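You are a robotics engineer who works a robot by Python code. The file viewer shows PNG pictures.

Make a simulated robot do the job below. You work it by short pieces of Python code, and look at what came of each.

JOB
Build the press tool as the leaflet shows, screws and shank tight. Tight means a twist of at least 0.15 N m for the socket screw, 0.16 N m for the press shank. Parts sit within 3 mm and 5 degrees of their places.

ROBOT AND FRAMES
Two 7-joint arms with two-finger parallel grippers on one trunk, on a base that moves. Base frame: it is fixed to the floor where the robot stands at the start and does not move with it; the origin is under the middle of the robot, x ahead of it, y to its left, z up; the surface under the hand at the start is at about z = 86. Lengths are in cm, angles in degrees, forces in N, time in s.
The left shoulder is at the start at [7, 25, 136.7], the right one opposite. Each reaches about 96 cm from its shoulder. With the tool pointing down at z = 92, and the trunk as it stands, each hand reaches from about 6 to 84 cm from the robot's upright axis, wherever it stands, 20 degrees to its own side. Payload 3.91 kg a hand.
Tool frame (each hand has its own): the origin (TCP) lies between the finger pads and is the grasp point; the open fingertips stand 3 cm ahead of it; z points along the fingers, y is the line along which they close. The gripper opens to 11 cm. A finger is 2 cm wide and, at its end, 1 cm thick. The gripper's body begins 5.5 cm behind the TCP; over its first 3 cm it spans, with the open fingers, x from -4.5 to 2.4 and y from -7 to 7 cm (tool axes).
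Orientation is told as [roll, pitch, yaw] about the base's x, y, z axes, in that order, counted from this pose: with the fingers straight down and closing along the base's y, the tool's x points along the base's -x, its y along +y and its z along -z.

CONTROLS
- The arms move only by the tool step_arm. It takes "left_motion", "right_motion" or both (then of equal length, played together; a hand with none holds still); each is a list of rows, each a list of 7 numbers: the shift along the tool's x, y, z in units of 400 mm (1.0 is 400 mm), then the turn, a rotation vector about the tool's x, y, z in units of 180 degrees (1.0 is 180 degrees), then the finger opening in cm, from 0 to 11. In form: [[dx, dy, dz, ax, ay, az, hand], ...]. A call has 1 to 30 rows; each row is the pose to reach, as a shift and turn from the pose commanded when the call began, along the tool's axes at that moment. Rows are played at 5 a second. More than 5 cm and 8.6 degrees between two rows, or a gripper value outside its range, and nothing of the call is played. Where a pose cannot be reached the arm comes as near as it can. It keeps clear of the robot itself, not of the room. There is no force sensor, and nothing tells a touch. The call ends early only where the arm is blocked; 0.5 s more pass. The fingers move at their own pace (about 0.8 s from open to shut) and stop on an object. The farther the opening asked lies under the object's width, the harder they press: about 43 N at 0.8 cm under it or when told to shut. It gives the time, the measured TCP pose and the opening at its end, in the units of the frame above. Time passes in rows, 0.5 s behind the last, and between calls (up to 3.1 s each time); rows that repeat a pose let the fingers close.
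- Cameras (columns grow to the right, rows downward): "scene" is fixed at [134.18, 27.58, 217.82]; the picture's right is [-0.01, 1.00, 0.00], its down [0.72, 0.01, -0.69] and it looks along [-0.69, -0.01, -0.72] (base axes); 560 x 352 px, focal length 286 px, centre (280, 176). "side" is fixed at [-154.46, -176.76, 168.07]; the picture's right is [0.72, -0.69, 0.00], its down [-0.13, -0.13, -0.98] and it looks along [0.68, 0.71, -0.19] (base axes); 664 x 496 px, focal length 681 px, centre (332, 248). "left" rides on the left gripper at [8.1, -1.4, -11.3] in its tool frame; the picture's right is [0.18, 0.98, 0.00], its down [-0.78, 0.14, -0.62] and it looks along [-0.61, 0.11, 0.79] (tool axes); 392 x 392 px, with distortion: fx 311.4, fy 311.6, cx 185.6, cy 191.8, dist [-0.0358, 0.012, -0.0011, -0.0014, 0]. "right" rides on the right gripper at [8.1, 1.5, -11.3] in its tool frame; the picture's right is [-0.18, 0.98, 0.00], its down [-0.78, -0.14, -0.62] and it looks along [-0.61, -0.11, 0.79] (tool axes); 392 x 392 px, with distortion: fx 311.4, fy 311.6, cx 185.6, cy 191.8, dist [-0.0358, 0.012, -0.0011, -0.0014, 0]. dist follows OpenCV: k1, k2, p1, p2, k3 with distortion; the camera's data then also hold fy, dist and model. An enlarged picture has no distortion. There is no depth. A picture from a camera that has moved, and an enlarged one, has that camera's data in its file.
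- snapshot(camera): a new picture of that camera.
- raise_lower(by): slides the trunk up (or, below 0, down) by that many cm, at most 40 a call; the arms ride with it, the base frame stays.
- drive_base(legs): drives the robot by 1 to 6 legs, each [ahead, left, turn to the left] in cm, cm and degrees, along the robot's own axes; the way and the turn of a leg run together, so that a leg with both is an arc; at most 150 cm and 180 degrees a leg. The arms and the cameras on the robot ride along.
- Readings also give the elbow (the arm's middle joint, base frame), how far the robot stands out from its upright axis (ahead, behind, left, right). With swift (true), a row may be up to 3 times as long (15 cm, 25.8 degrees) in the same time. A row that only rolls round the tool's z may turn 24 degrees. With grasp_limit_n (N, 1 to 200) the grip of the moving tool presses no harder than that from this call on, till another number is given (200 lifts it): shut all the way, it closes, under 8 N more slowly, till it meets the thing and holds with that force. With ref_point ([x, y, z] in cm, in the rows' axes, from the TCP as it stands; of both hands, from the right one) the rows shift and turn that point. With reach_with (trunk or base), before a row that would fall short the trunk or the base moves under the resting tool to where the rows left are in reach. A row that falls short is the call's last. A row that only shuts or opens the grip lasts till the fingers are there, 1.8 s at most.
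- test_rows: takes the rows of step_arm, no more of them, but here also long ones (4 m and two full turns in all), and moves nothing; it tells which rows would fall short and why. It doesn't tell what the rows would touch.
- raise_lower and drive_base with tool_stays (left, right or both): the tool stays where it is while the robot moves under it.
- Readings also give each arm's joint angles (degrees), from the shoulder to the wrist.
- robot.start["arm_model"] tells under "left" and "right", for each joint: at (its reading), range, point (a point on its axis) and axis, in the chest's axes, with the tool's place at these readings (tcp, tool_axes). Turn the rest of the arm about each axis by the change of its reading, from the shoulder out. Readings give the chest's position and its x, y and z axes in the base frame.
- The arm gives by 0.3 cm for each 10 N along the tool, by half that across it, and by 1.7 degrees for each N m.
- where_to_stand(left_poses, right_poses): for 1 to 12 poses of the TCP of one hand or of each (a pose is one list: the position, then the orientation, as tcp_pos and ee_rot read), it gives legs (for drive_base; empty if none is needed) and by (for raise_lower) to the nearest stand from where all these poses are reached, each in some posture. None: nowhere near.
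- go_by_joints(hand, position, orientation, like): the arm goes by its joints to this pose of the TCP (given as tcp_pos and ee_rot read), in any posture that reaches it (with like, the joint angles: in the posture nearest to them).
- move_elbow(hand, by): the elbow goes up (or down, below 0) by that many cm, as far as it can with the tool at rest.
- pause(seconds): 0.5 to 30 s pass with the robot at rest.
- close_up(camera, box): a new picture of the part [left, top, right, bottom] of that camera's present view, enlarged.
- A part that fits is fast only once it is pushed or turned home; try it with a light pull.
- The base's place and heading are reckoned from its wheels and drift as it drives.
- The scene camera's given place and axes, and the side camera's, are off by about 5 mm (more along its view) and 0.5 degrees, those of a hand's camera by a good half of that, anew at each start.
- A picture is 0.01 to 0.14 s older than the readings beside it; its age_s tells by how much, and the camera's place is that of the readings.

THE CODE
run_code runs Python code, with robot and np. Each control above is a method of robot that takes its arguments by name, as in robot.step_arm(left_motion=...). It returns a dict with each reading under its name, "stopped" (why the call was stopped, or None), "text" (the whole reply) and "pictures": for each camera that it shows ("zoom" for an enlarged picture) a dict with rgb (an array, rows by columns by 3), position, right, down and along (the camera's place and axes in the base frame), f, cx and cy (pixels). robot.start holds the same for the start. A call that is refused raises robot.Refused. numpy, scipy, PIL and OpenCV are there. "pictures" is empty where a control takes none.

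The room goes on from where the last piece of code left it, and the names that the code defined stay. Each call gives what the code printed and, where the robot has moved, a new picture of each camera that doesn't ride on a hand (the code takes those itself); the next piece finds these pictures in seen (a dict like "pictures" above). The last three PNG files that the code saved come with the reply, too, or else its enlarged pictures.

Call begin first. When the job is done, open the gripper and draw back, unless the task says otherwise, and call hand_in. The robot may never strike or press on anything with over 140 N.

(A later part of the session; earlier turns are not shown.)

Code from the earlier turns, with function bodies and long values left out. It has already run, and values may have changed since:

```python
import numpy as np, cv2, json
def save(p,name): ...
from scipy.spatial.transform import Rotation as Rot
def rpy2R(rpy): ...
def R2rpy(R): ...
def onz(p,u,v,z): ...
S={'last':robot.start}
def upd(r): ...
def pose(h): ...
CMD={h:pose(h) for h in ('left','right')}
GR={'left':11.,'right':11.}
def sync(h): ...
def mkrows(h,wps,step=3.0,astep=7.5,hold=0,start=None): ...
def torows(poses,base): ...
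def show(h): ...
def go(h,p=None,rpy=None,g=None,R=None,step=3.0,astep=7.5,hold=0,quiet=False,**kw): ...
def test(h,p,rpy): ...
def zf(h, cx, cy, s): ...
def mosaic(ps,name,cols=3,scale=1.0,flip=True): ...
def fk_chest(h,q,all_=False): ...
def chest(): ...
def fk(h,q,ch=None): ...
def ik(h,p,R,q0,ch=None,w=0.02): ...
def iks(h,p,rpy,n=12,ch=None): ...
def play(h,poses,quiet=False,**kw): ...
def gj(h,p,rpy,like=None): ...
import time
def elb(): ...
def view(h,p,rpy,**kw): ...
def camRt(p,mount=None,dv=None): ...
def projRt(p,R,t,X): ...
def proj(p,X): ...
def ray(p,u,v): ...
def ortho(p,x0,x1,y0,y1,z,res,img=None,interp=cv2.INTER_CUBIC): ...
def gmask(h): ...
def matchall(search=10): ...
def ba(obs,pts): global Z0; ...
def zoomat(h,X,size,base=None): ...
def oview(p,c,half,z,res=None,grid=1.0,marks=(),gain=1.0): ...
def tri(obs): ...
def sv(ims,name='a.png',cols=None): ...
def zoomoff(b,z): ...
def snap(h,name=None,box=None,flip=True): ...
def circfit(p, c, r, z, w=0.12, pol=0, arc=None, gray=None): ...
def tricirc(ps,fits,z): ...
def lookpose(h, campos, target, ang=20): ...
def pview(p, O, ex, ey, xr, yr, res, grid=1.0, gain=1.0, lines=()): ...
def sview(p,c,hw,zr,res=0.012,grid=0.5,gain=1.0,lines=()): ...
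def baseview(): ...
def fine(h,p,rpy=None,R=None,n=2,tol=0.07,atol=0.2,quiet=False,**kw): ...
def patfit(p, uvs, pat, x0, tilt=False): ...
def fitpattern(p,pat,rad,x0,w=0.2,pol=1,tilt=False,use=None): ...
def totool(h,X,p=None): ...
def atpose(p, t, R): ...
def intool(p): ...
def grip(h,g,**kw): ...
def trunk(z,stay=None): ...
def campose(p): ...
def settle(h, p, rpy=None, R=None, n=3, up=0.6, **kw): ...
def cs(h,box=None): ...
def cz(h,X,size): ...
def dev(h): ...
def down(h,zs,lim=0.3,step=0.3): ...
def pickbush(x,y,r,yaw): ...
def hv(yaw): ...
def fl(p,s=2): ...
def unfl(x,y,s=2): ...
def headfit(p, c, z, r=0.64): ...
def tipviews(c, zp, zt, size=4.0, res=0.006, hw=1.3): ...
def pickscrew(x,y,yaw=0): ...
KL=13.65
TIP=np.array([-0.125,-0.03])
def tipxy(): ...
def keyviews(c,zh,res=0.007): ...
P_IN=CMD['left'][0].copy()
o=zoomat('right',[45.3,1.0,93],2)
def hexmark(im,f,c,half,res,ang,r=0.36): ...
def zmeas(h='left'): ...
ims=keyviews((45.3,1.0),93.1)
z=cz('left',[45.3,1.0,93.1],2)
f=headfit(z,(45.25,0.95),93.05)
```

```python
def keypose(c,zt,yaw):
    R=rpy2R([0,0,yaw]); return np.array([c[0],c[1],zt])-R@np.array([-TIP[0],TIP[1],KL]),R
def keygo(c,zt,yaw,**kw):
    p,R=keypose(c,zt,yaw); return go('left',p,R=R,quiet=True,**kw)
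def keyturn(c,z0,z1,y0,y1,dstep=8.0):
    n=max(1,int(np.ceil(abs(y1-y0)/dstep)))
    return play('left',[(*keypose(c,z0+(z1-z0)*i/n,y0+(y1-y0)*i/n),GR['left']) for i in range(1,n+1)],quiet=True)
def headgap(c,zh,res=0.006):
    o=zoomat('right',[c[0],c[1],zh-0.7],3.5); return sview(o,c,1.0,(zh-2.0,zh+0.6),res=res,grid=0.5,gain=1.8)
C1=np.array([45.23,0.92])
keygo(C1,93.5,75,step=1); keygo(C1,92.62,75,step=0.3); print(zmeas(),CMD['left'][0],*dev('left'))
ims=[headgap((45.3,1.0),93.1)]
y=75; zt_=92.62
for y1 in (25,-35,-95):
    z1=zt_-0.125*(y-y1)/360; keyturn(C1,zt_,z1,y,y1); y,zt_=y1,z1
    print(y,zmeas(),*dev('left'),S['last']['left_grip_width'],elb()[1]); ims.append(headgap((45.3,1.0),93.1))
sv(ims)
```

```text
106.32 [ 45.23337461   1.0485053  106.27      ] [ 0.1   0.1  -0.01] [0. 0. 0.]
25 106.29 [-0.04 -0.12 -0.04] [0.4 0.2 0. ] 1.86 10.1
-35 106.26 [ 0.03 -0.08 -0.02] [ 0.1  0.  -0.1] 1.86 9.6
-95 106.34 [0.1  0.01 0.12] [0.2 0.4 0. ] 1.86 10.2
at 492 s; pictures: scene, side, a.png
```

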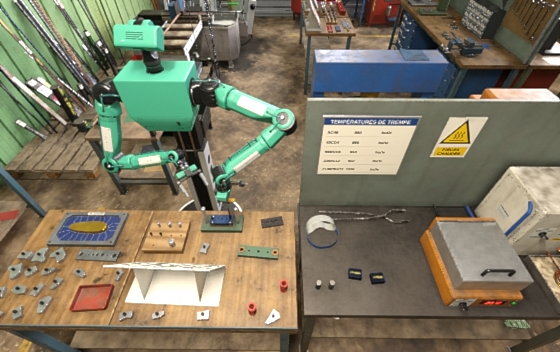

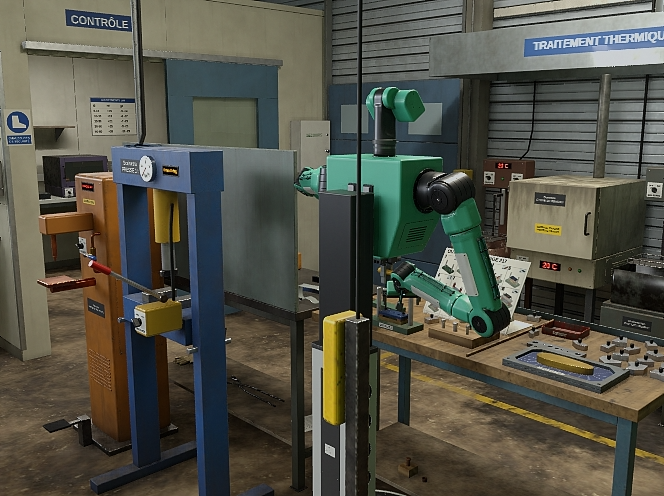

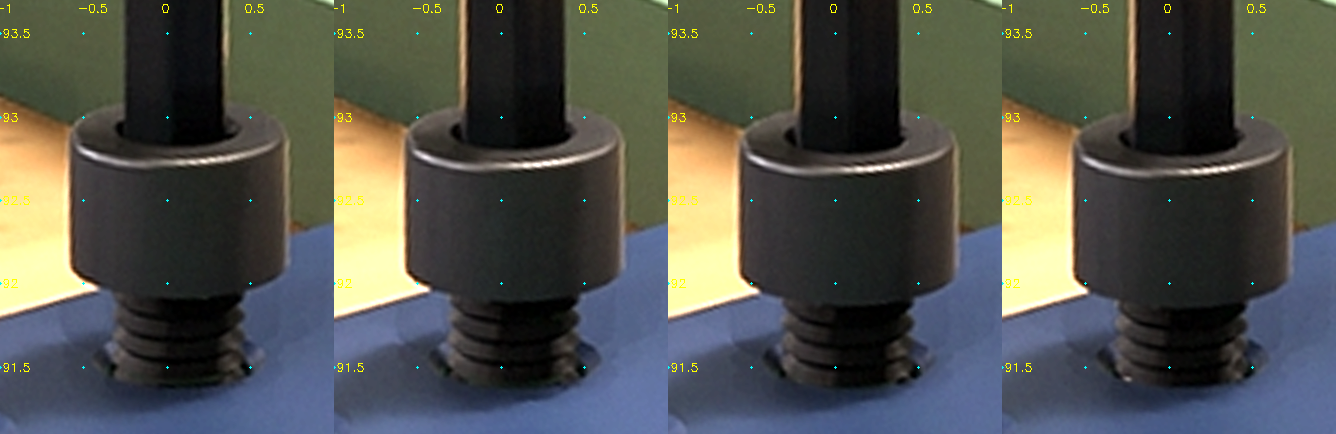

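```python
def handle():
    z=intool(snap('left',box=[90,10,300,220])); res=0.01
    im=ortho(z,-4.6,1.6,-1.6,1.6,1.5,res); hsv=cv2.cvtColor(im,cv2.COLOR_RGB2HSV).astype(float)
    m=((hsv[...,1]>170)&(hsv[...,0]>14)&(hsv[...,0]<32)).astype(np.uint8)
    xs=1.6-res*np.arange(m.shape[0]); sel=(xs>-3.5)&(xs<-1.0)
    cen=[];X=[]
    for i in np.where(sel)[0]:
        j=np.where(m[i])[0]
        if len(j)>150: cen.append(1.6-res*(j[0]+j[-1])/2); X.append(xs[i])
    if len(X)<30: return None,im
    k=np.polyfit(X,cen,1); end=xs[np.where(m[:,150:170].mean(1)>0.5)[0][-1]]
    return (round(float(np.degrees(k[0])),2),round(float(k[1]),3),round(float(end),2)),im
K={'c':C1,'y':-95,'z':zt_,'tot':170-6}
def stroke(yend,chunk=60,wlim=0.06,alim=1.5,verbose=True):
    while K['y']>yend+1e-6:
        y1=max(yend,K['y']-chunk); z1=K['z']-0.125*(K['y']-y1)/360
        keyturn(K['c'],K['z'],z1,K['y'],y1); K['tot']+=K['y']-y1; K['y'],K['z']=y1,z1
        hd,_=handle(); w=S['last']['left_grip_width']; d=dev('left')
        if verbose: print(y1,round(K['tot']),hd,w,*d)
        if w>K['w0']+wlim or (hd and abs(hd[0]-K['a0'])>alim) or d[1][2]>0.7: print('RESISTS',y1,round(K['tot']),hd,w,*d); return False
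    return True
def reenter(yaw,lift=1.1):
    keygo(K['c'],K['z'],K['y']+4)
    keygo(K['c'],K['z']+lift,K['y']+4,step=0.6)
    keyturn(K['c'],K['z']+lift,K['z']+lift,K['y']+4,yaw); K['y']=yaw; K['tot']-=6
    return enter()
def enter():
    keygo(K['c'],K['z']+0.7,K['y']); keygo(K['c'],K['z'],K['y'],step=0.3); e=zmeas()-CMD['left'][0][2]; print('enter',round(e,2))
    for dy in (-8,-16,8,-24,-32):
        if e<0.2: break
        keygo(K['c'],K['z'],K['y']+dy); e=zmeas()-CMD['left'][0][2]; print(' wiggle',dy,round(e,2))
        if e<0.2: K['y']+=dy
    return e<0.2
hd,im=handle(); print(hd); K['a0']=hd[0]; K['w0']=S['last']['left_grip_width']
stroke(-216)
ims=[im,headgap((45.3,1.0),93.1)]
ok=reenter(90); ims+=keyviews((45.3,1.0),93.0)
sv(ims)
```

```text
(-0.77, -0.003, -4.58)
-155 224 (0.53, 0.066, -4.58) 1.86 [0.03 0.   0.02] [ 0.2  0.1 -0. ]
-215 284 (0.81, 0.062, -4.58) 1.86 [0.07 0.07 0.01] [ 0.2 -0.1 -0.2]
RESISTS -215 284 (0.81, 0.062, -4.58) 1.86 [0.07 0.07 0.01] [ 0.2 -0.1 -0.2]
enter 0.15
at 507 s; pictures: scene, side, a.png
```

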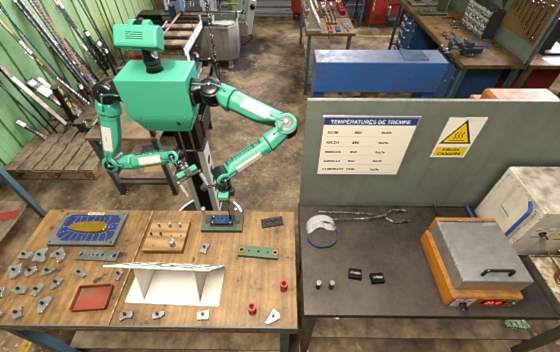

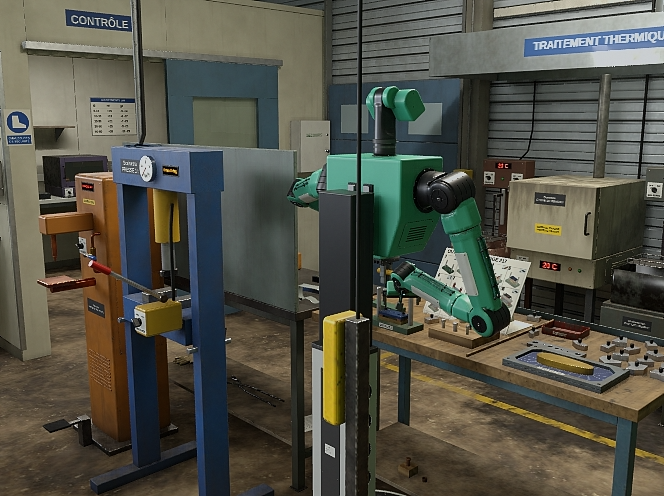

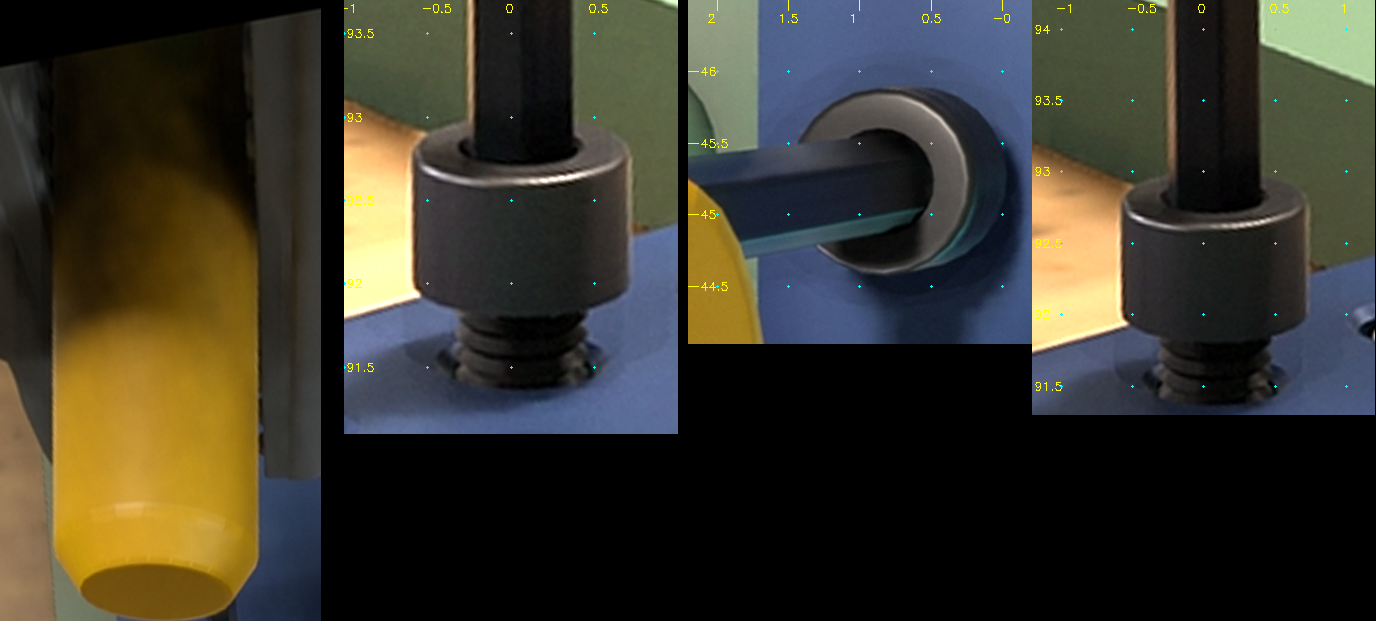

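```python
def handle():
    z=intool(snap('left',box=[110,0,270,160])); res=0.01
    im=ortho(z,-4.8,-2.0,-2.0,2.0,1.5,res); f=cv2.GaussianBlur(im.astype(np.float32),(0,0),1.5)
    m=((f[...,0]-f[...,2])/(f.sum(2)+1)>0.38).astype(np.uint8); m=cv2.morphologyEx(m,cv2.MORPH_OPEN,np.ones((9,9)))
    xs=-2.0-res*np.arange(m.shape[0]); cen=[]
    for i in np.where((xs>-3.8)&(xs<-3.0))[0]:
        j=np.where(m[i])[0]
        if len(j) and 185<j[-1]-j[0]<225: cen.append(2.0-res*(j[0]+j[-1])/2)
    if len(cen)<10: return None,im
    return (round(float(np.degrees(-np.median(cen)/3.4)),2),),im
hd,im=handle(); print(hd); K['a0']=hd[0]
ims=[]
for i in range(3):
    if not stroke(-216,chunk=102,alim=1.0): break
    ims.append(headgap((45.3,1.0),93.1))
    if not reenter(90): print('not in'); break
sv(ims+[im])
```

```text
(-0.76,)
-12 380 (-1.01,) 1.86 [0.09 0.04 0.16] [ 0.1 -0.  -0.2]
-114 482 (-0.76,) 1.86 [0.06 0.05 0.  ] [-0.2 -0.1  0.1]
-216 584 (-0.59,) 1.86 [ 0.07  0.   -0.02] [ 0.   0.  -0.3]
enter 0.1
-12 680 (-1.01,) 1.86 [ 0.03 -0.13  0.08] [ 0.2 -0.1  0. ]
-114 782 (-0.76,) 1.86 [-0.04 -0.05  0.1 ] [ 0.2  0.  -0.3]
-216 884 (-0.76,) 1.86 [-0.03  0.08  0.13] [ 0.4 -0.  -0.2]
enter 0.66
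 wiggle -8 0.5
 wiggle -16 0.57
 wiggle 8 0.47
 wiggle -24 0.49
 wiggle -32 0.53
not in
at 552 s; pictures: scene, side, a.png
```

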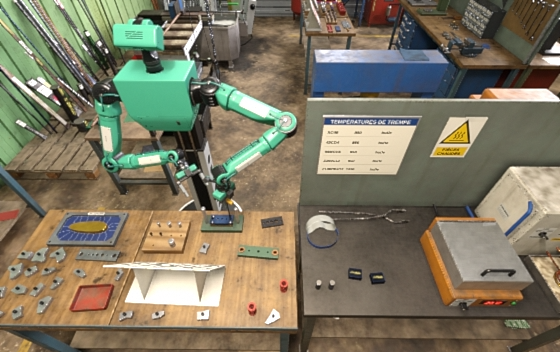

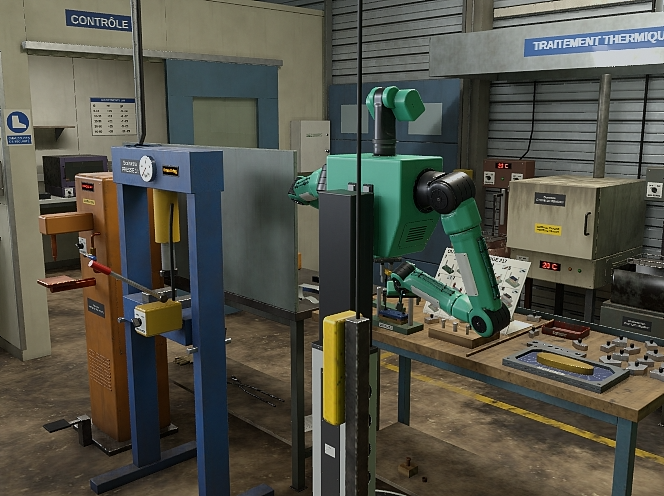

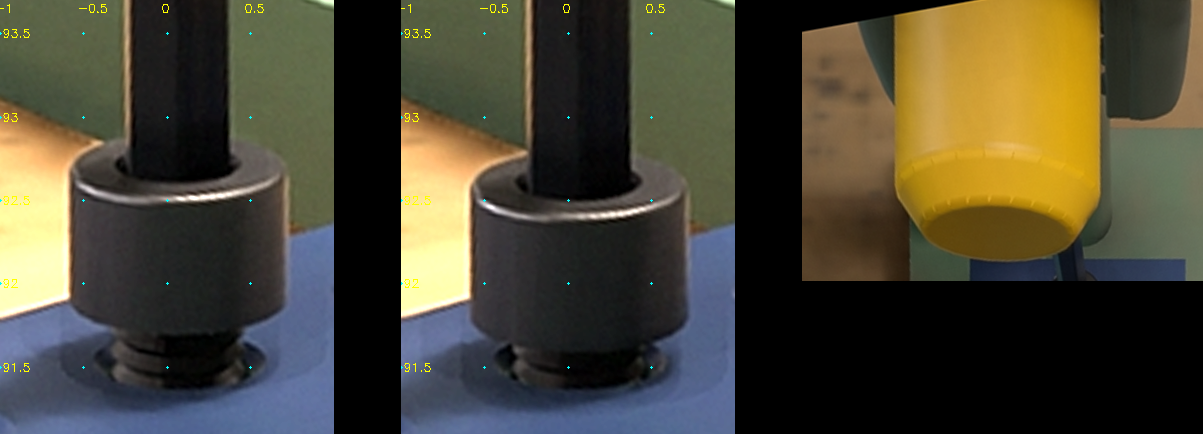

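```python
ims=keyviews((45.3,1.0),92.8)
keygo(K['c'],K['z']+1.2,58); keygo(K['c'],K['z']+3.3,90,step=1)
z=cz('left',[45.3,1.0,93.2],3.5); zt=intool(z)
ims+=[oview(zt,(0,0),0.8,-KL+0.04,res=0.005,grid=0.2,gain=1.5),oview(z,(45.3,1.0),1.2,92.8,res=0.007,grid=0.5,gain=1.6)]
o=zoomat('right',[45.3,1.0,94.2],5); ims.append(sview(o,(45.3,1.0),1.2,(91.4,96.2),res=0.01,gain=1.5))
print(K,tipxy()); sv(ims)
```

```text
{'c': array([45.23,  0.92]), 'y': 90, 'z': 92.3068055555556, 'tot': 878, 'a0': -0.76, 'w0': 1.86} [45.23  0.92]
at 554 s; pictures: scene, side, a.png
```

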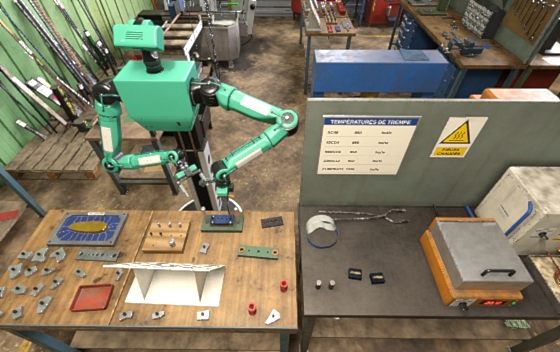

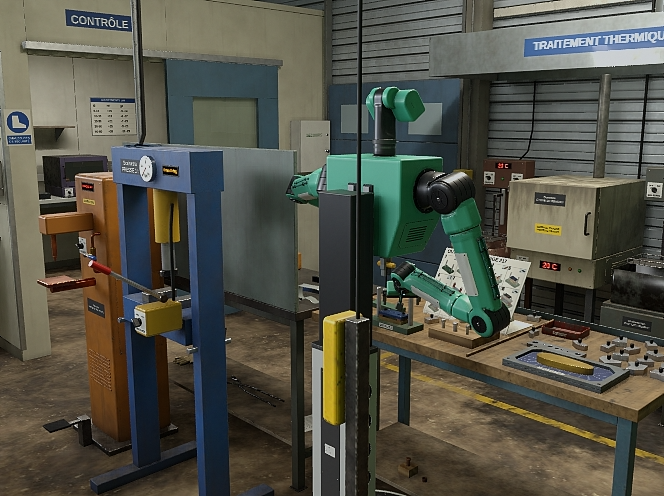

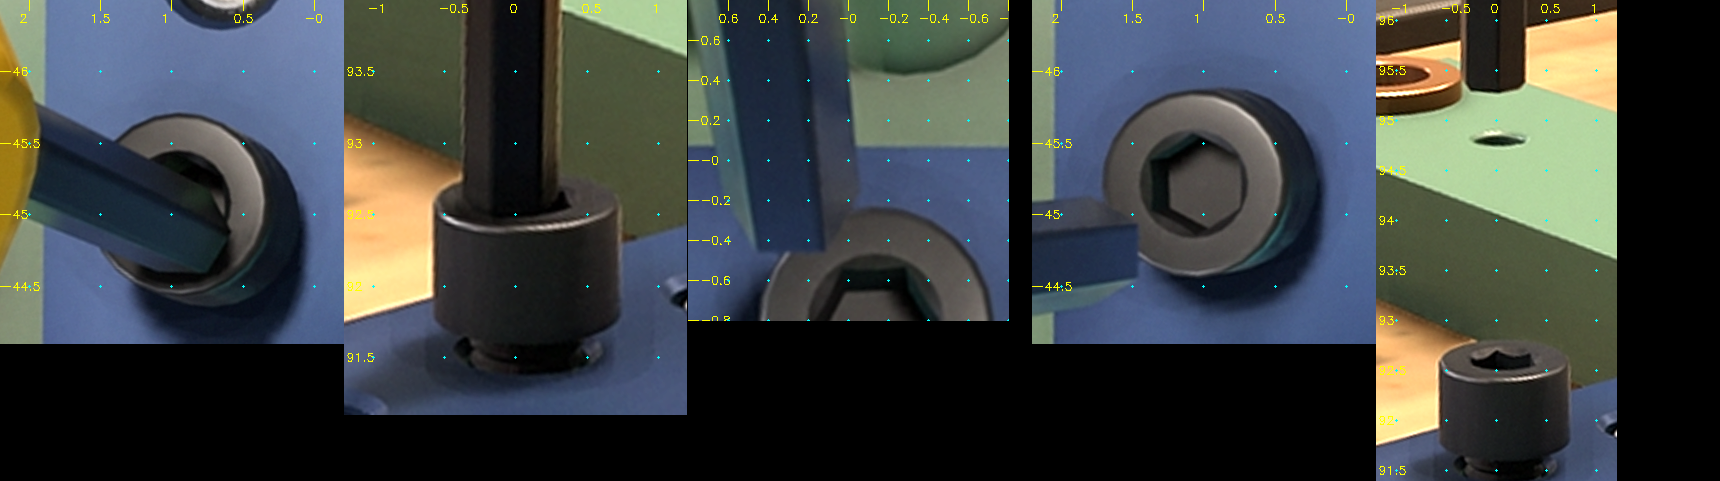

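```python
def gradim(p,s=1.2):
    f=np.sqrt(p['rgb'].astype(np.float32)+4); f=cv2.GaussianBlur(f,(0,0),s)
    return cv2.Sobel(f,cv2.CV_32F,1,0,ksize=3)/8,cv2.Sobel(f,cv2.CV_32F,0,1,ksize=3)/8
def edgescore(p,G,P,T,cap=0.25):
    # P: (...,N,3) points, T: tangents
    R,t=camRt(p); uv=projRt(p,R,t,P); tv=projRt(p,R,t,P+0.01*T)-uv; tv/=np.linalg.norm(tv,axis=-1,keepdims=True)+1e-9
    sh=uv.shape[:-1]; u=uv.reshape(-1,sh[-1],2).astype(np.float32)
    gx=cv2.remap(G[0],u[...,0],u[...,1],cv2.INTER_LINEAR).reshape(*sh,3); gy=cv2.remap(G[1],u[...,0],u[...,1],cv2.INTER_LINEAR).reshape(*sh,3)
    n=np.linalg.norm(-gx*tv[...,1:2]+gy*tv[...,0:1],axis=-1); a=np.linalg.norm(gx*tv[...,0:1]+gy*tv[...,1:2],axis=-1)
    return np.tanh(np.clip(n-a,0,None)/cap).mean(-1)
def gridfit(p,model,c0,span,cap=0.25):
    c=np.array(c0,float)
    for sp,st,sg in((span,0.02,2.0),(0.04,0.005,1.2)):
        G=gradim(p,sg); g=np.arange(-sp,sp+1e-9,st); C=c+np.stack(np.meshgrid(g,g,indexing='ij'),-1).reshape(-1,2)
        P,T=model(C); s=edgescore(p,G,P,T,cap); c=C[s.argmax()]
    return c,float(s.max())
def keymodel(C):
    V=np.array([(0,.346),(-.3,.173),(-.3,-.173),(0,-.346)]); z0=-KL+0.04; P=[];T=[];W=[]
    for v in V:
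        for h in np.linspace(0.2,3.5,9): P.append([*v,z0+h]); T.append([0,0,1]); W.append(1-h/15.1)
    for a,b in zip(V[:-1],V[1:]):
        for s in np.linspace(.1,.9,9): P.append([*(a+(b-a)*s),z0]); T.append([*(b-a),0]); W.append(1)
    P=np.array(P);W=np.array(W); off=np.concatenate([C,np.zeros((len(C),1))],1)
    return P[None]+off[:,None,:]*W[None,:,None],np.broadcast_to(np.array(T,float),(len(C),len(P),3))
def ringmodel(z,rings):
    th=np.radians(np.arange(0,360,8)); U=np.stack([np.cos(th),np.sin(th),0*th],1); Tn=np.stack([-np.sin(th),np.cos(th),0*th],1)
    P=np.vstack([U*r+[0,0,z+dz] for r,dz in rings]); T=np.vstack([Tn]*len(rings))
    return lambda C:(P[None]+np.concatenate([C,np.zeros((len(C),1))],1)[:,None,:],np.broadcast_to(T,(len(C),len(P),3)))
def hexangle(p,c,z):
    A=np.arange(0,60,1.0); P=[];T=[]
    for a in A:
        V=np.array([[np.cos(np.radians(a+60*k)),np.sin(np.radians(a+60*k))] for k in range(7)])*0.352+c
        P.append([[*(V[k]+(V[k+1]-V[k])*s),z+dz] for dz in(-0.06,-0.47) for k in range(6) for s in (.15,.3,.5,.7,.85)]); T.append([[*(V[k+1]-V[k]),0] for dz in(0,1) for k in range(6) for s in range(5)])
    s=edgescore(p,gradim(p),np.array(P),np.array(T)); return A[s.argmax()],float(s.max())
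def measure_key(zh,c0):
    z=cz('left',[c0[0],c0[1],zh+0.8],3.6); zt=intool(z)
    t,s1=gridfit(zt,keymodel,TIP,0.6); c,s2=gridfit(z,ringmodel(zh,[(0.378,0),(0.625,-0.01)]),c0,0.5); a,s3=hexangle(z,c,zh)
    im=z['rgb'].copy(); im=np.clip(im*1.5,0,255).astype(np.uint8)
    for q in proj(zt,keymodel(t[None])[0][0]): cv2.circle(im,(int(round(q[0])),int(round(q[1]))),1,(255,0,0),-1)
    for q in proj(z,ringmodel(zh,[(0.378,0),(0.625,0)])(c[None])[0][0][::2]): cv2.circle(im,(int(round(q[0])),int(round(q[1]))),1,(0,255,0),-1)
    print('tip',t.round(3),round(s1,2),'socket',c.round(3),round(s2,2),'hex',a,round(s3,2))
    return t,c,a,np.ascontiguousarray(im[::-1,::-1])
t0=time.time(); t,c,a,im=measure_key(92.78,K['c']); print(time.time()-t0); sv([im])
```

```text
tip [-0.16   0.285] 0.77 socket [45.205  1.085] 0.93 hex 4.0 0.83
2.8808517456054688
at 554 s; pictures: a.png
```

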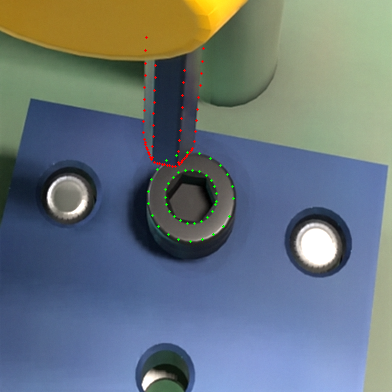

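```python
LOG=[]
def enter(ymax,tries=3):
    global TIP
    for tr in range(tries):
        for it in range(4):
            zh=K['z']+0.47; t,c,a,im=measure_key(zh,K['c']); LOG.append(im)
            err=np.linalg.norm(np.array(c)-(CMD['left'][0]+CMD['left'][1]@np.array([-t[0],t[1],KL]))[:2])
            TIP=t; K['c']=c; y=ymax-((ymax-a)%60)
            if abs(((y-K['y'])+30)%60-30)<3 and abs(y-K['y'])>30: y=K['y']
            big=abs(y-K['y'])>12; keyturn(c,K['z']+3.3,K['z']+3.3,K['y'],y); K['y']=y
            if not big and err<0.12: break
        keygo(K['c'],K['z']+0.75,K['y'],step=1); keygo(K['c'],K['z']+0.1,K['y'],step=0.3); e=zmeas()-CMD['left'][0][2]; print('enter',K['y'],round(e,2))
        for dy in (-7,7):
            if e<0.17: break
            keygo(K['c'],K['z']+0.1,K['y']+dy); e=zmeas()-CMD['left'][0][2]; print(' wiggle',dy,round(e,2))
            if e<0.17: K['y']+=dy
        if e<0.17:
            keygo(K['c'],K['z'],K['y']); K['tot']-=7; return True
        keygo(K['c'],K['z']+3.3,K['y'],step=1)
    return False
def swingback(y):
    keygo(K['c'],K['z'],K['y']+5); keygo(K['c'],K['z']+1.0,K['y']+5,step=0.5); keygo(K['c'],K['z']+3.6,K['y']+5)
    keyturn(K['c'],K['z']+3.6,K['z']+3.6,K['y']+5,y); K['y']=y; keygo(K['c'],K['z']+3.3,y)
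K['tot']+=26+6; K['y']=90
ims=[]
assert enter(108)
hd,_=handle(); K['a0']=hd[0]
ok=stroke(-202,chunk=90,alim=1.0); ims.append(headgap((45.3,1.0),93.1))
if ok:
    swingback(105); assert enter(108)
    ok=stroke(-202,chunk=40,alim=1.0); ims.append(headgap((45.3,1.0),93.1))
sv(ims+LOG[-1:])
```

```text
tip [-0.16   0.285] 0.76 socket [45.205  1.085] 0.92 hex 3.0 0.82
tip [-0.16   0.285] 0.89 socket [45.275  0.97 ] 0.98 hex 59.0 0.8
tip [-0.155  0.285] 0.93 socket [45.165  0.995] 0.98 hex 9.0 0.76
enter 69.0 0.0
-21.0 993 (-0.84,) 1.86 [-0.06 -0.07  0.07] [ 0.1 -0.3  0. ]
-111.0 1083 (-0.76,) 1.86 [0.08 0.04 0.08] [ 0.1 -0.   0. ]
-201.0 1173 (-1.01,) 1.86 [ 0.03 -0.08  0.02] [ 0.  -0.2  0. ]
-202 1174 (-1.01,) 1.86 [ 0.04 -0.08  0.02] [ 0.1 -0.1  0.2]
tip [-0.235  0.255] 0.84 socket [45.32   1.035] 0.93 hex 44.0 0.79
tip [-0.235  0.25 ] 0.86 socket [45.245  0.985] 0.96 hex 47.0 0.81
enter 107.0 -0.02
67.0 1207 (-0.93,) 1.86 [0.09 0.05 0.11] [-0.2 -0.   0. ]
27.0 1247 (-1.43,) 1.86 [ 0.01 -0.07  0.1 ] [ 0.2  0.3 -0.1]
-13.0 1287 (-1.1,) 1.86 [ 0.05 -0.01  0.03] [ 0.1 -0.1 -0.1]
-53.0 1327 (-1.1,) 1.86 [ 0.04 -0.04 -0.06] [0.  0.  0.1]
-93.0 1367 (-0.76,) 1.86 [ 0.06 -0.05 -0.11] [0.1 0.1 0.2]
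-133.0 1407 (-0.93,) 1.86 [ 0.13 -0.13  0.18] [0.2 0.1 0. ]
-173.0 1447 (-1.01,) 1.86 [ 0.04 -0.13  0.02] [ 0.2  0.2 -0.1]
-202 1476 (-1.1,) 1.86 [ 0.01 -0.15  0.08] [ 0.   0.  -0.2]
at 593 s; pictures: scene, side, a.png
```

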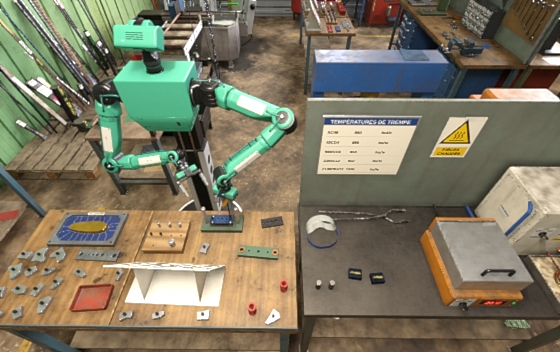

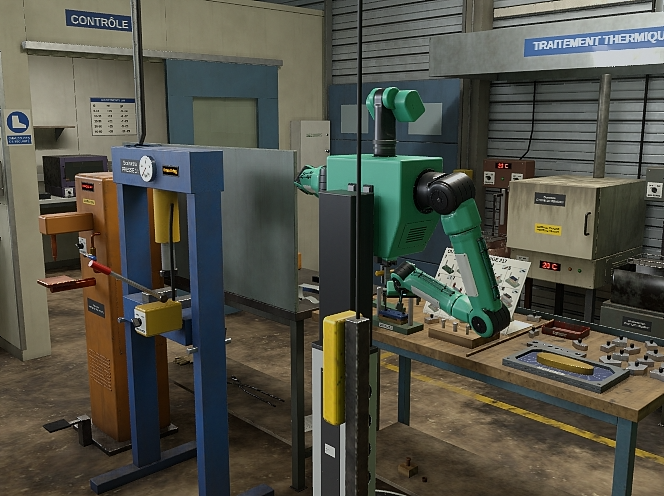

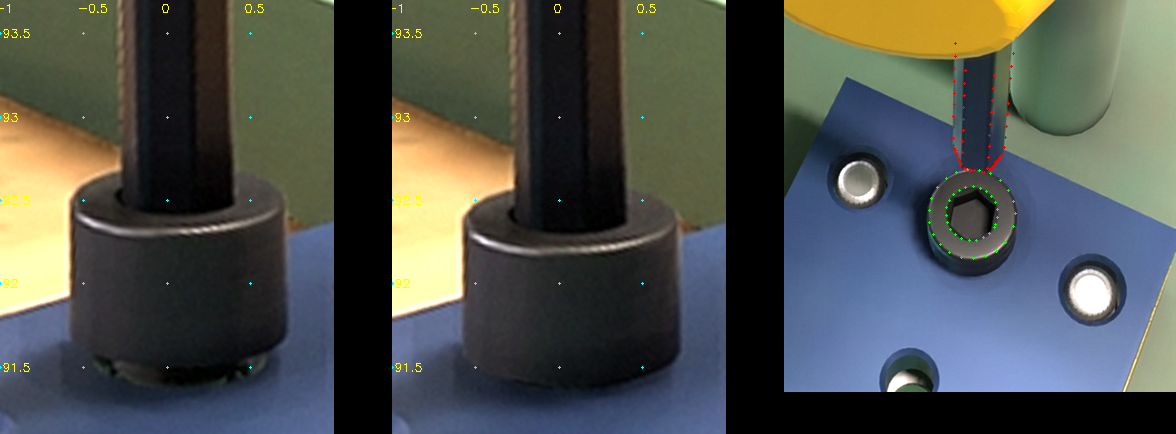

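```python
swingback(105); assert enter(108)
hd,_=handle(); K['a0']=hd[0]
ok=stroke(K['y']-60,chunk=30,alim=1.0)
if ok: ok=stroke(-202,chunk=8,alim=1.0)
sv([headgap((45.3,1.0),93.1),handle()[1]])
```

```text
tip [-0.295  0.275] 0.81 socket [45.18   1.055] 0.91 hex 43.0 0.81
tip [-0.29  0.28] 0.84 socket [45.225  1.085] 0.94 hex 45.0 0.84
enter 105.0 0.0
75.0 1499 (-0.93,) 1.86 [-0.01 -0.1   0.13] [-0.  -0.1 -0.1]
45.0 1529 (-1.1,) 1.86 [ 0.19 -0.13  0.09] [-0.2  0.1  0. ]
37.0 1537 (-1.26,) 1.86 [ 0.2  -0.11  0.09] [-0.1  0.2  0. ]
29.0 1545 (-1.22,) 1.86 [ 0.07 -0.04  0.06] [-0.2  0.1 -0.1]
21.0 1553 (-1.35,) 1.86 [ 0.05 -0.04  0.06] [-0.3  0.1  0.1]
13.0 1561 (-1.9,) 1.86 [ 0.12 -0.04  0.04] [-0.2  0.1  0. ]
5.0 1569 (-1.1,) 1.86 [ 0.13 -0.01  0.04] [-0.2 -0.   0.2]
-3.0 1577 (-1.1,) 1.86 [ 0.09 -0.04  0.19] [-0.1  0.   0.2]
-11.0 1585 (-1.18,) 1.86 [ 0.08 -0.01  0.19] [-0.2 -0.3  0.2]
-19.0 1593 (-1.1,) 1.86 [-0.09 -0.02 -0.1 ] [-0.3 -0.2  0.3]
-27.0 1601 (-1.01,) 1.86 [-0.07 -0.04 -0.1 ] [-0.3  0.   0.1]
-35.0 1609 (-1.01,) 1.86 [ 0.04 -0.01 -0.05] [-0.2 -0.1 -0.1]
-43.0 1617 (-1.01,) 1.86 [ 0.12 -0.03 -0.04] [-0.2 -0.2  0.2]
-51.0 1625 (-1.01,) 1.86 [ 0.13 -0.04 -0.04] [-0.1 -0.2  0.1]
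-59.0 1633 (-0.84,) 1.86 [ 0.04 -0.08  0.06] [-0.2 -0.3  0.2]
-67.0 1641 (-1.18,) 1.86 [ 0.07 -0.06  0.06] [-0.2 -0.2  0.2]
-75.0 1649 (-0.67,) 1.86 [ 0.1  -0.09  0.07] [ 0.   0.  -0.1]
-83.0 1657 (-1.35,) 1.86 [ 0.12 -0.06  0.06] [-0.1 -0.   0.2]
-91.0 1665 (-0.84,) 1.86 [ 0.04  0.   -0.01] [-0.1  0.1  0.2]
-99.0 1673 (-1.52,) 1.86 [ 0.11 -0.12  0.1 ] [-0.2  0.1  0.2]
-107.0 1681 (-1.52,) 1.86 [ 0.06 -0.04  0.12] [-0.  -0.1 -0. ]
-115.0 1689 (-0.93,) 1.86 [ 0.1  -0.22  0.08] [-0.1  0.   0. ]
-123.0 1697 (-0.93,) 1.86 [ 0.08 -0.25  0.08] [ 0.  -0.1 -0.1]
-131.0 1705 (-1.01,) 1.86 [ 0.11 -0.03 -0.  ] [-0.1 -0.  -0.2]
-139.0 1713 (-0.93,) 1.86 [-0.05  0.01  0.05] [-0.1 -0.2 -0.1]
-147.0 1721 (-1.01,) 1.86 [-0.06 -0.    0.05] [-0.  -0.1 -0. ]
-155.0 1729 (-0.93,) 1.86 [ 0.1  -0.13  0.1 ] [ 0.2 -0.1  0. ]
-163.0 1737 (-1.01,) 1.86 [ 0.11 -0.15  0.11] [ 0.3 -0.2 -0.1]
-171.0 1745 (-1.01,) 1.86 [ 0.13 -0.06  0.08] [ 0.1 -0.3  0.1]
-179.0 1753 (-1.1,) 1.86 [0.11 0.   0.  ] [-0.1 -0.1  0.1]
-187.0 1761 (-1.18,) 1.86 [ 0.09 -0.03  0.01] [ 0.1 -0.3  0.2]
-195.0 1769 (-1.26,) 1.86 [ 0.07 -0.13 -0.08] [ 0.1 -0.2  0.2]
-202 1776 (-0.76,) 1.86 [ 0.08 -0.11 -0.08] [-0.  -0.1  0.2]
at 628 s; pictures: scene, side, a.png
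```

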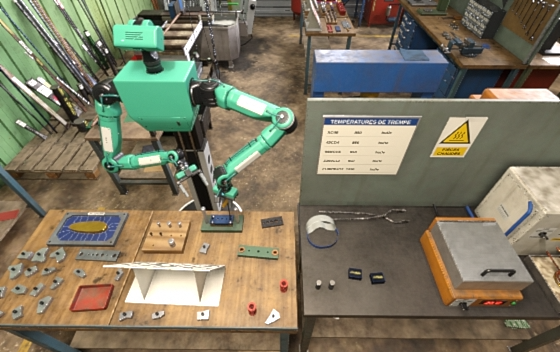

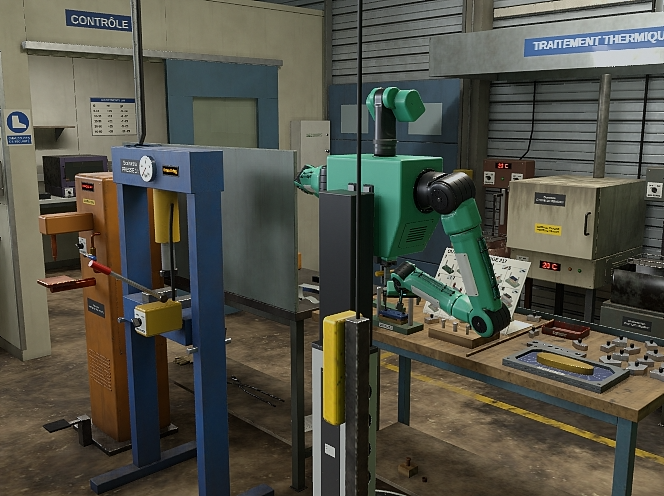

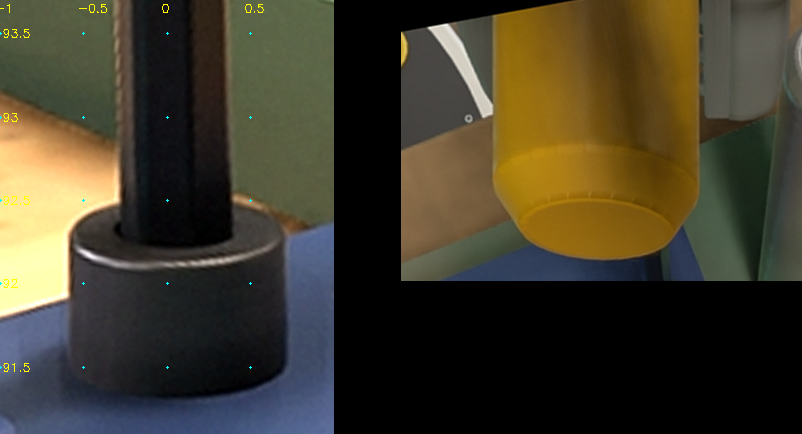

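```python
def fine_stroke(yend,chunk=8,alim=1.3,wlim=0.05):
    out=[]
    while K['y']>yend+1e-6:
        y1=max(yend,K['y']-chunk); z1=K['z']-0.125*(K['y']-y1)/360
        keyturn(K['c'],K['z'],z1,K['y'],y1); K['tot']+=K['y']-y1; K['y'],K['z']=y1,z1
        hd,_=handle(); w=S['last']['left_grip_width']; d=dev('left'); a=hd[0]-K['a0'] if hd else 0
        out.append((round(y1),round(a,1),float(d[1][2]),w))
        if w>K['w0']+wlim or a>alim or d[1][2]>0.6: print(out[-8:]); print('RESISTS tot',round(K['tot'])); return False
    print(out[-3:],round(K['tot'])); return True
swingback(105); assert enter(108)
K['a0']=-1.0
ok=fine_stroke(-202)
sv([headgap((45.3,1.0),93.1),handle()[1]])
```

```text
tip [-0.345  0.34 ] 0.9 socket [45.32  0.98] 0.97 hex 45.0 0.84
tip [-0.345  0.335] 0.91 socket [45.385  0.945] 0.96 hex 44.0 0.83
enter 104.0 0.4
 wiggle -7 0.42
 wiggle 7 0.4
tip [-0.35   0.335] 0.85 socket [45.33  1.02] 0.91 hex 48.0 0.81
enter 108.0 0.07
[(44, -0.0, 0.5, 1.86), (36, -0.3, 0.3, 1.86), (28, -0.3, 0.4, 1.86), (20, -0.2, 0.4, 1.86), (12, -0.1, 0.5, 1.86), (4, 0.1, 0.5, 1.86), (-4, 0.2, 0.5, 1.86), (-12, -0.0, 0.8, 1.86)]
RESISTS tot 1889
at 656 s; pictures: scene, side, a.png
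```

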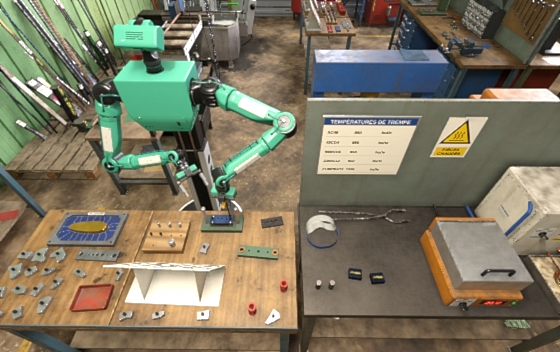

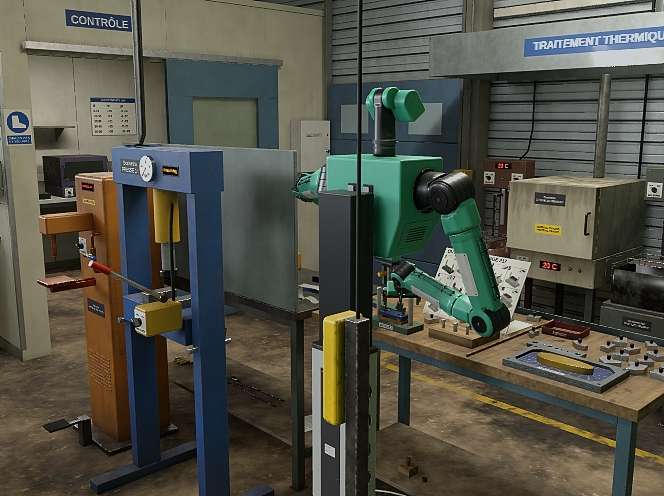

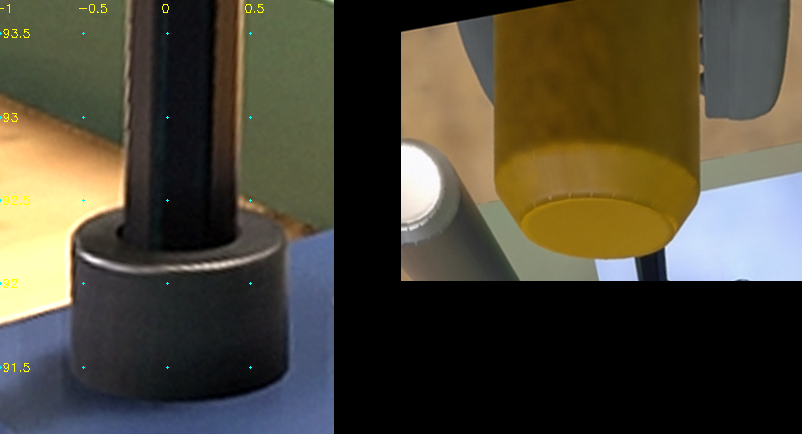

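```python
def yawlag(h='left'):
    a=np.degrees(Rot.from_matrix(pose(h)[1]@CMD[h][1].T).as_rotvec())[2]; b=np.degrees(Rot.from_matrix(campose(snap(h))[1]@CMD[h][1].T).as_rotvec())[2]; return round((a+b)/2,2)
def bite(d):
    y1=K['y']-d; keyturn(K['c'],K['z'],K['z'],K['y'],y1); K['y']=y1; K['tot']+=d
    hd,_=handle(); r=(round(y1),hd and round(hd[0]-K['a0'],1),yawlag(),S['last']['left_grip_width']); return r
for i in range(8):
    r=bite(3); print(r)
    if r[2]>1.3 or r[3]>1.9 or (r[1] or 0)>2: break
sv([headgap((45.3,1.0),93.1),handle()[1]])
```

```text
(-15, -0.0, np.float64(0.83), 1.86)
(-18, 0.2, np.float64(0.92), 1.86)
(-21, 0.2, np.float64(0.64), 1.86)
(-24, 0.2, np.float64(0.79), 1.86)
(-27, 0.3, np.float64(1.02), 1.86)
(-30, 0.3, np.float64(1.21), 1.86)
(-33, 0.4, np.float64(1.0), 1.86)
(-36, 0.4, np.float64(0.98), 1.86)
at 660 s; pictures: scene, side, a.png
```

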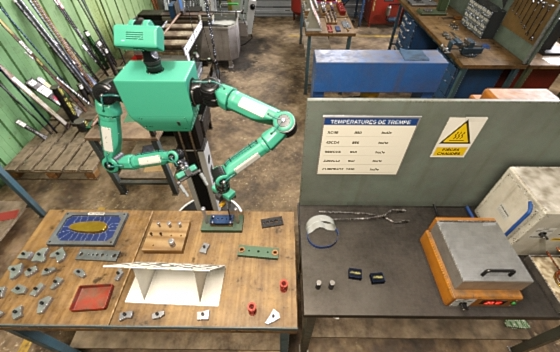

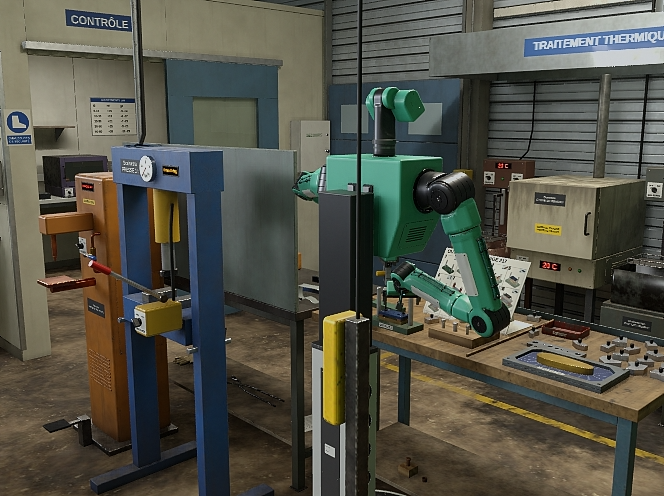

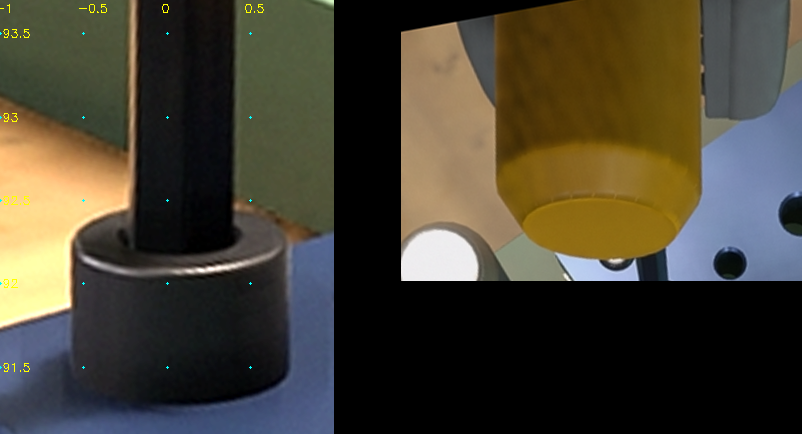

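```python
for d in (-2,-2,-2): print(bite(d))
keygo(K['c'],K['z']+1.0,K['y'],step=0.5); keygo(K['c'],K['z']+4.3,K['y'])
print('free',yawlag())
z=cz('left',[45.3,1.0,92.5],5); ims=[z['rgb'][::-1,::-1]]
K1=dict(K)
K.update(c=np.array([45.28,-8.42]),z=92.62,tot=0)
keygo(K['c'],K['z']+3.6,K['y']); keyturn(K['c'],K['z']+3.6,K['z']+3.6,K['y'],75); K['y']=75; keygo(K['c'],K['z']+3.3,75); show('left')
ok=enter(92); show('left')
sv(ims+LOG[-1:]+[headgap((45.3,-8.4),93.1)])
```

```text
(-34, 0.5, np.float64(0.04), 1.86)
(-32, 0.3, np.float64(0.15), 1.86)
(-30, 0.3, np.float64(-0.04), 1.86)
free 0.0
left pos [45.71, -8.35, 109.59] rot [-0.1, 0.1, 74.8] grip 1.86 J [71.8, 54.5, -98.6, 124.8, 67.4, -77.2, 148.6] t 668.4
tip [-0.415  0.41 ] 0.83 socket [45.275 -8.315] 0.91 hex 19.0 0.77
tip [-0.41  0.42] 0.79 socket [45.25 -8.34] 0.94 hex 20.0 0.76
enter 80.0 0.12
left pos [45.78, -8.17, 106.42] rot [0.1, 0.1, 79.8] grip 1.86 J [67.9, 53.6, -98.9, 121.9, 64.0, -75.1, 152.7] t 671.8
at 672 s; pictures: scene, side, a.png
```

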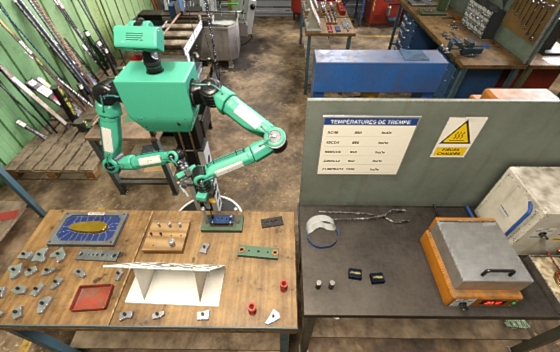

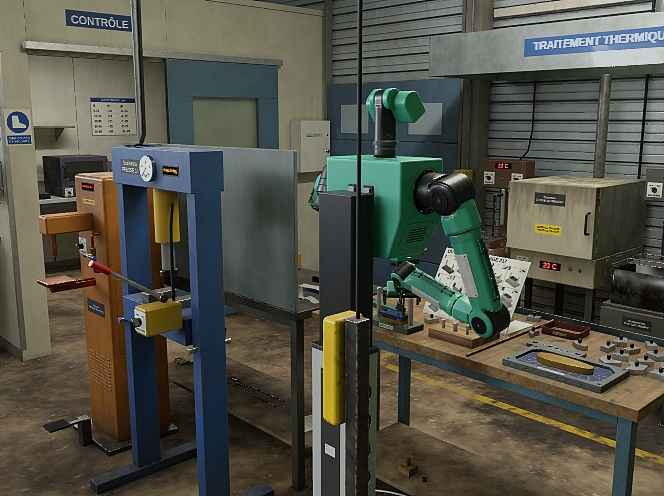

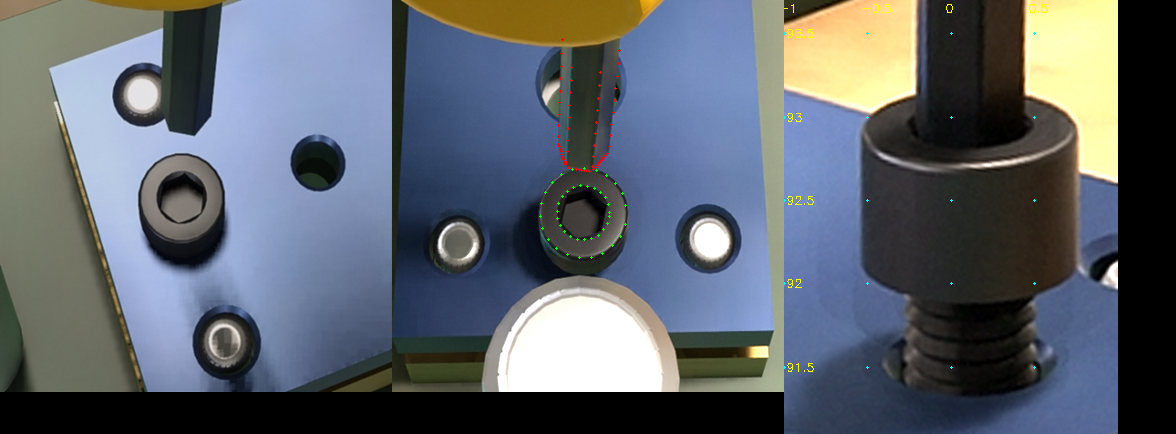

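```python
def recentre(d=0.15):
    global TIP
    n=np.linalg.norm(TIP); TIP=TIP*max(0,n-d)/max(n,1e-6)
def coarse(n,ymax,yend,first_in=True):
    for i in range(n):
        if not(first_in and i==0):
            swingback(ymax-2)
            if not enter(ymax): print('not in'); return False
        recentre()
        if not stroke(yend,chunk=103,alim=1.3,verbose=False): return False
        print('stroke done',round(K['tot']),yawlag(),*dev('left'))
    return True
ok=coarse(5,92,-217)
sv(LOG[-1:]+[headgap((45.3,-8.4),93.1)])
```

```text
stroke done 290 -0.13 [ 0.01 -0.16  0.09] [-0.  -0.2 -0.1]
tip [-0.3    0.328] 0.73 socket [45.19 -8.32] 0.92 hex 31.0 0.8
enter 91.0 0.11
stroke done 591 0.15 [0.04 0.05 0.19] [-0.1 -0.1  0.1]
tip [-0.289  0.257] 0.72 socket [45.235 -8.375] 0.93 hex 31.0 0.82
enter 91.0 0.1
stroke done 892 0.37 [ 0.06 -0.15  0.21] [-0.2  0.   0.3]
tip [-0.187  0.077] 0.71 socket [45.26 -8.3 ] 0.91 hex 30.0 0.83
enter 90.0 0.14
stroke done 1192 0.13 [ 0.16 -0.1   0.09] [-0.2  0.1  0.1]
tip [0.012 0.02 ] 0.83 socket [45.11 -8.32] 0.96 hex 31.0 0.83
tip [0.002 0.02 ] 0.69 socket [45.035 -8.315] 0.93 hex 31.0 0.67
enter 91.0 0.02
stroke done 1493 0.01 [ 0.   -0.18 -0.02] [-0.1 -0.1  0. ]
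at 775 s; pictures: scene, side, a.png
```

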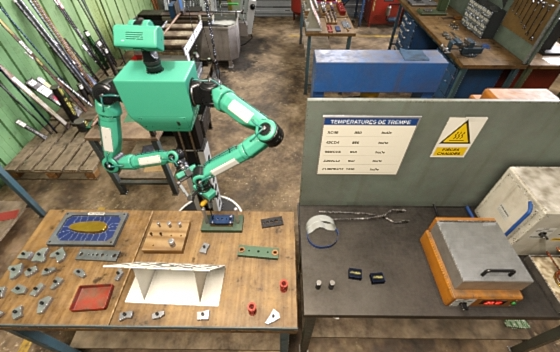

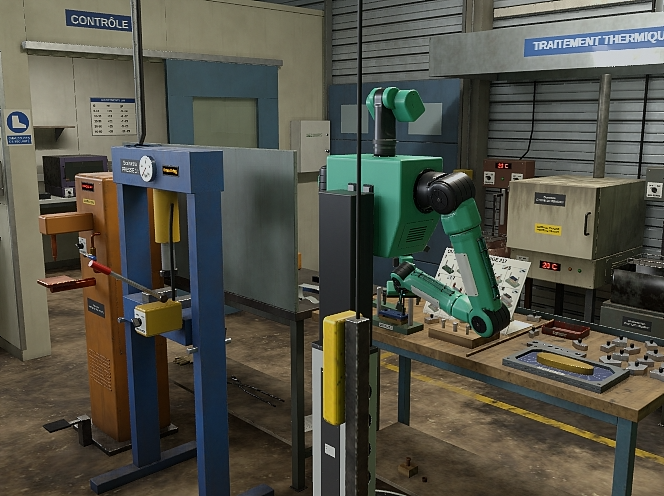

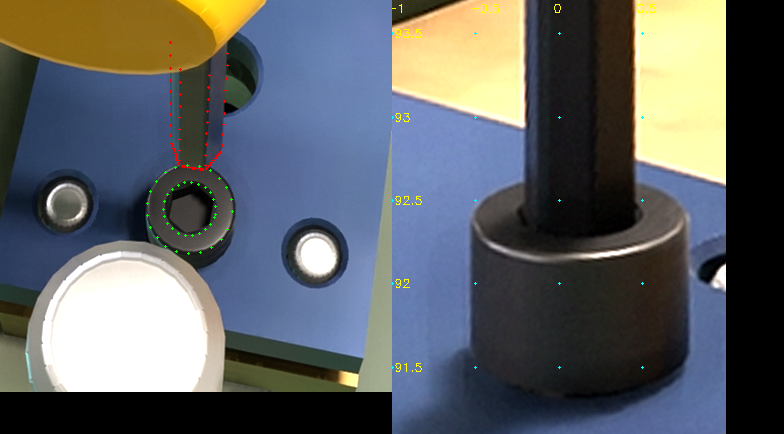

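```python
def tighten(yend,target=0.95,chunk=12):
    out=[];prev=0
    while K['y']>yend+1e-6:
        d=min(chunk if prev<0.5 else 6,K['y']-yend); y1=K['y']-d; z1=K['z']-0.125*d/360
        keyturn(K['c'],K['z'],z1,K['y'],y1); K['tot']+=d; K['y'],K['z']=y1,z1
        l=float(yawlag()); w=S['last']['left_grip_width']; out.append((round(y1),l))
        if (l+prev)/2>target or l>target+0.4 or w>K['w0']+0.05: print(out[-14:],w,'tot',round(K['tot'])); return True
        prev=l
    print(out[-5:],round(K['tot'])); return False
done=False
for i in range(3):
    swingback(90); assert enter(92)
    if tighten(-217): done=True; break
print(done)
ims=[headgap((45.3,-8.4),93.1)]
if done:
    for d in (-2,-2): print(bite(d))
    keygo(K['c'],K['z']+1.0,K['y'],step=0.5); keygo(K['c'],K['z']+4.3,K['y'])
    o=zoomat('right',[45.3,-3.7,91],14); ims.append(o['rgb'][::-1,::-1])
sv(ims)
```

```text
tip [-0.15  -0.125] 0.75 socket [45.165 -8.275] 0.89 hex 33.0 0.77
tip [-0.135 -0.11 ] 0.92 socket [45.24 -8.19] 0.94 hex 34.0 0.74
enter 34.0 0.11
[(-170, 0.19), (-182, 0.04), (-194, 0.15), (-206, 0.17), (-217, -0.1)] 1737
tip [-0.115  0.   ] 0.85 socket [45.26 -8.34] 0.97 hex 30.0 0.85
tip [-0.14  -0.005] 0.74 socket [45.2   -8.365] 0.94 hex 34.0 0.71
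tip [-0.12   0.005] 0.93 socket [45.165 -8.28 ] 0.97 hex 26.0 0.75
tip [-0.13  0.  ] 0.77 socket [45.19  -8.305] 0.92 hex 29.0 0.84
enter 89.0 0.05
[(17, 0.13), (5, 0.2), (-7, 0.05), (-19, 0.27), (-31, 0.42), (-43, 0.28), (-55, 0.42), (-67, 0.57), (-73, 0.3), (-85, 0.2), (-97, 0.22), (-109, 0.2), (-121, 0.4), (-133, 1.79)] 2.15 tot 1952
True
(-131, 9.4, np.float64(0.39), 2.15)
(-129, 6.8, np.float64(0.63), 2.07)
at 845 s; pictures: scene, side, a.png
```

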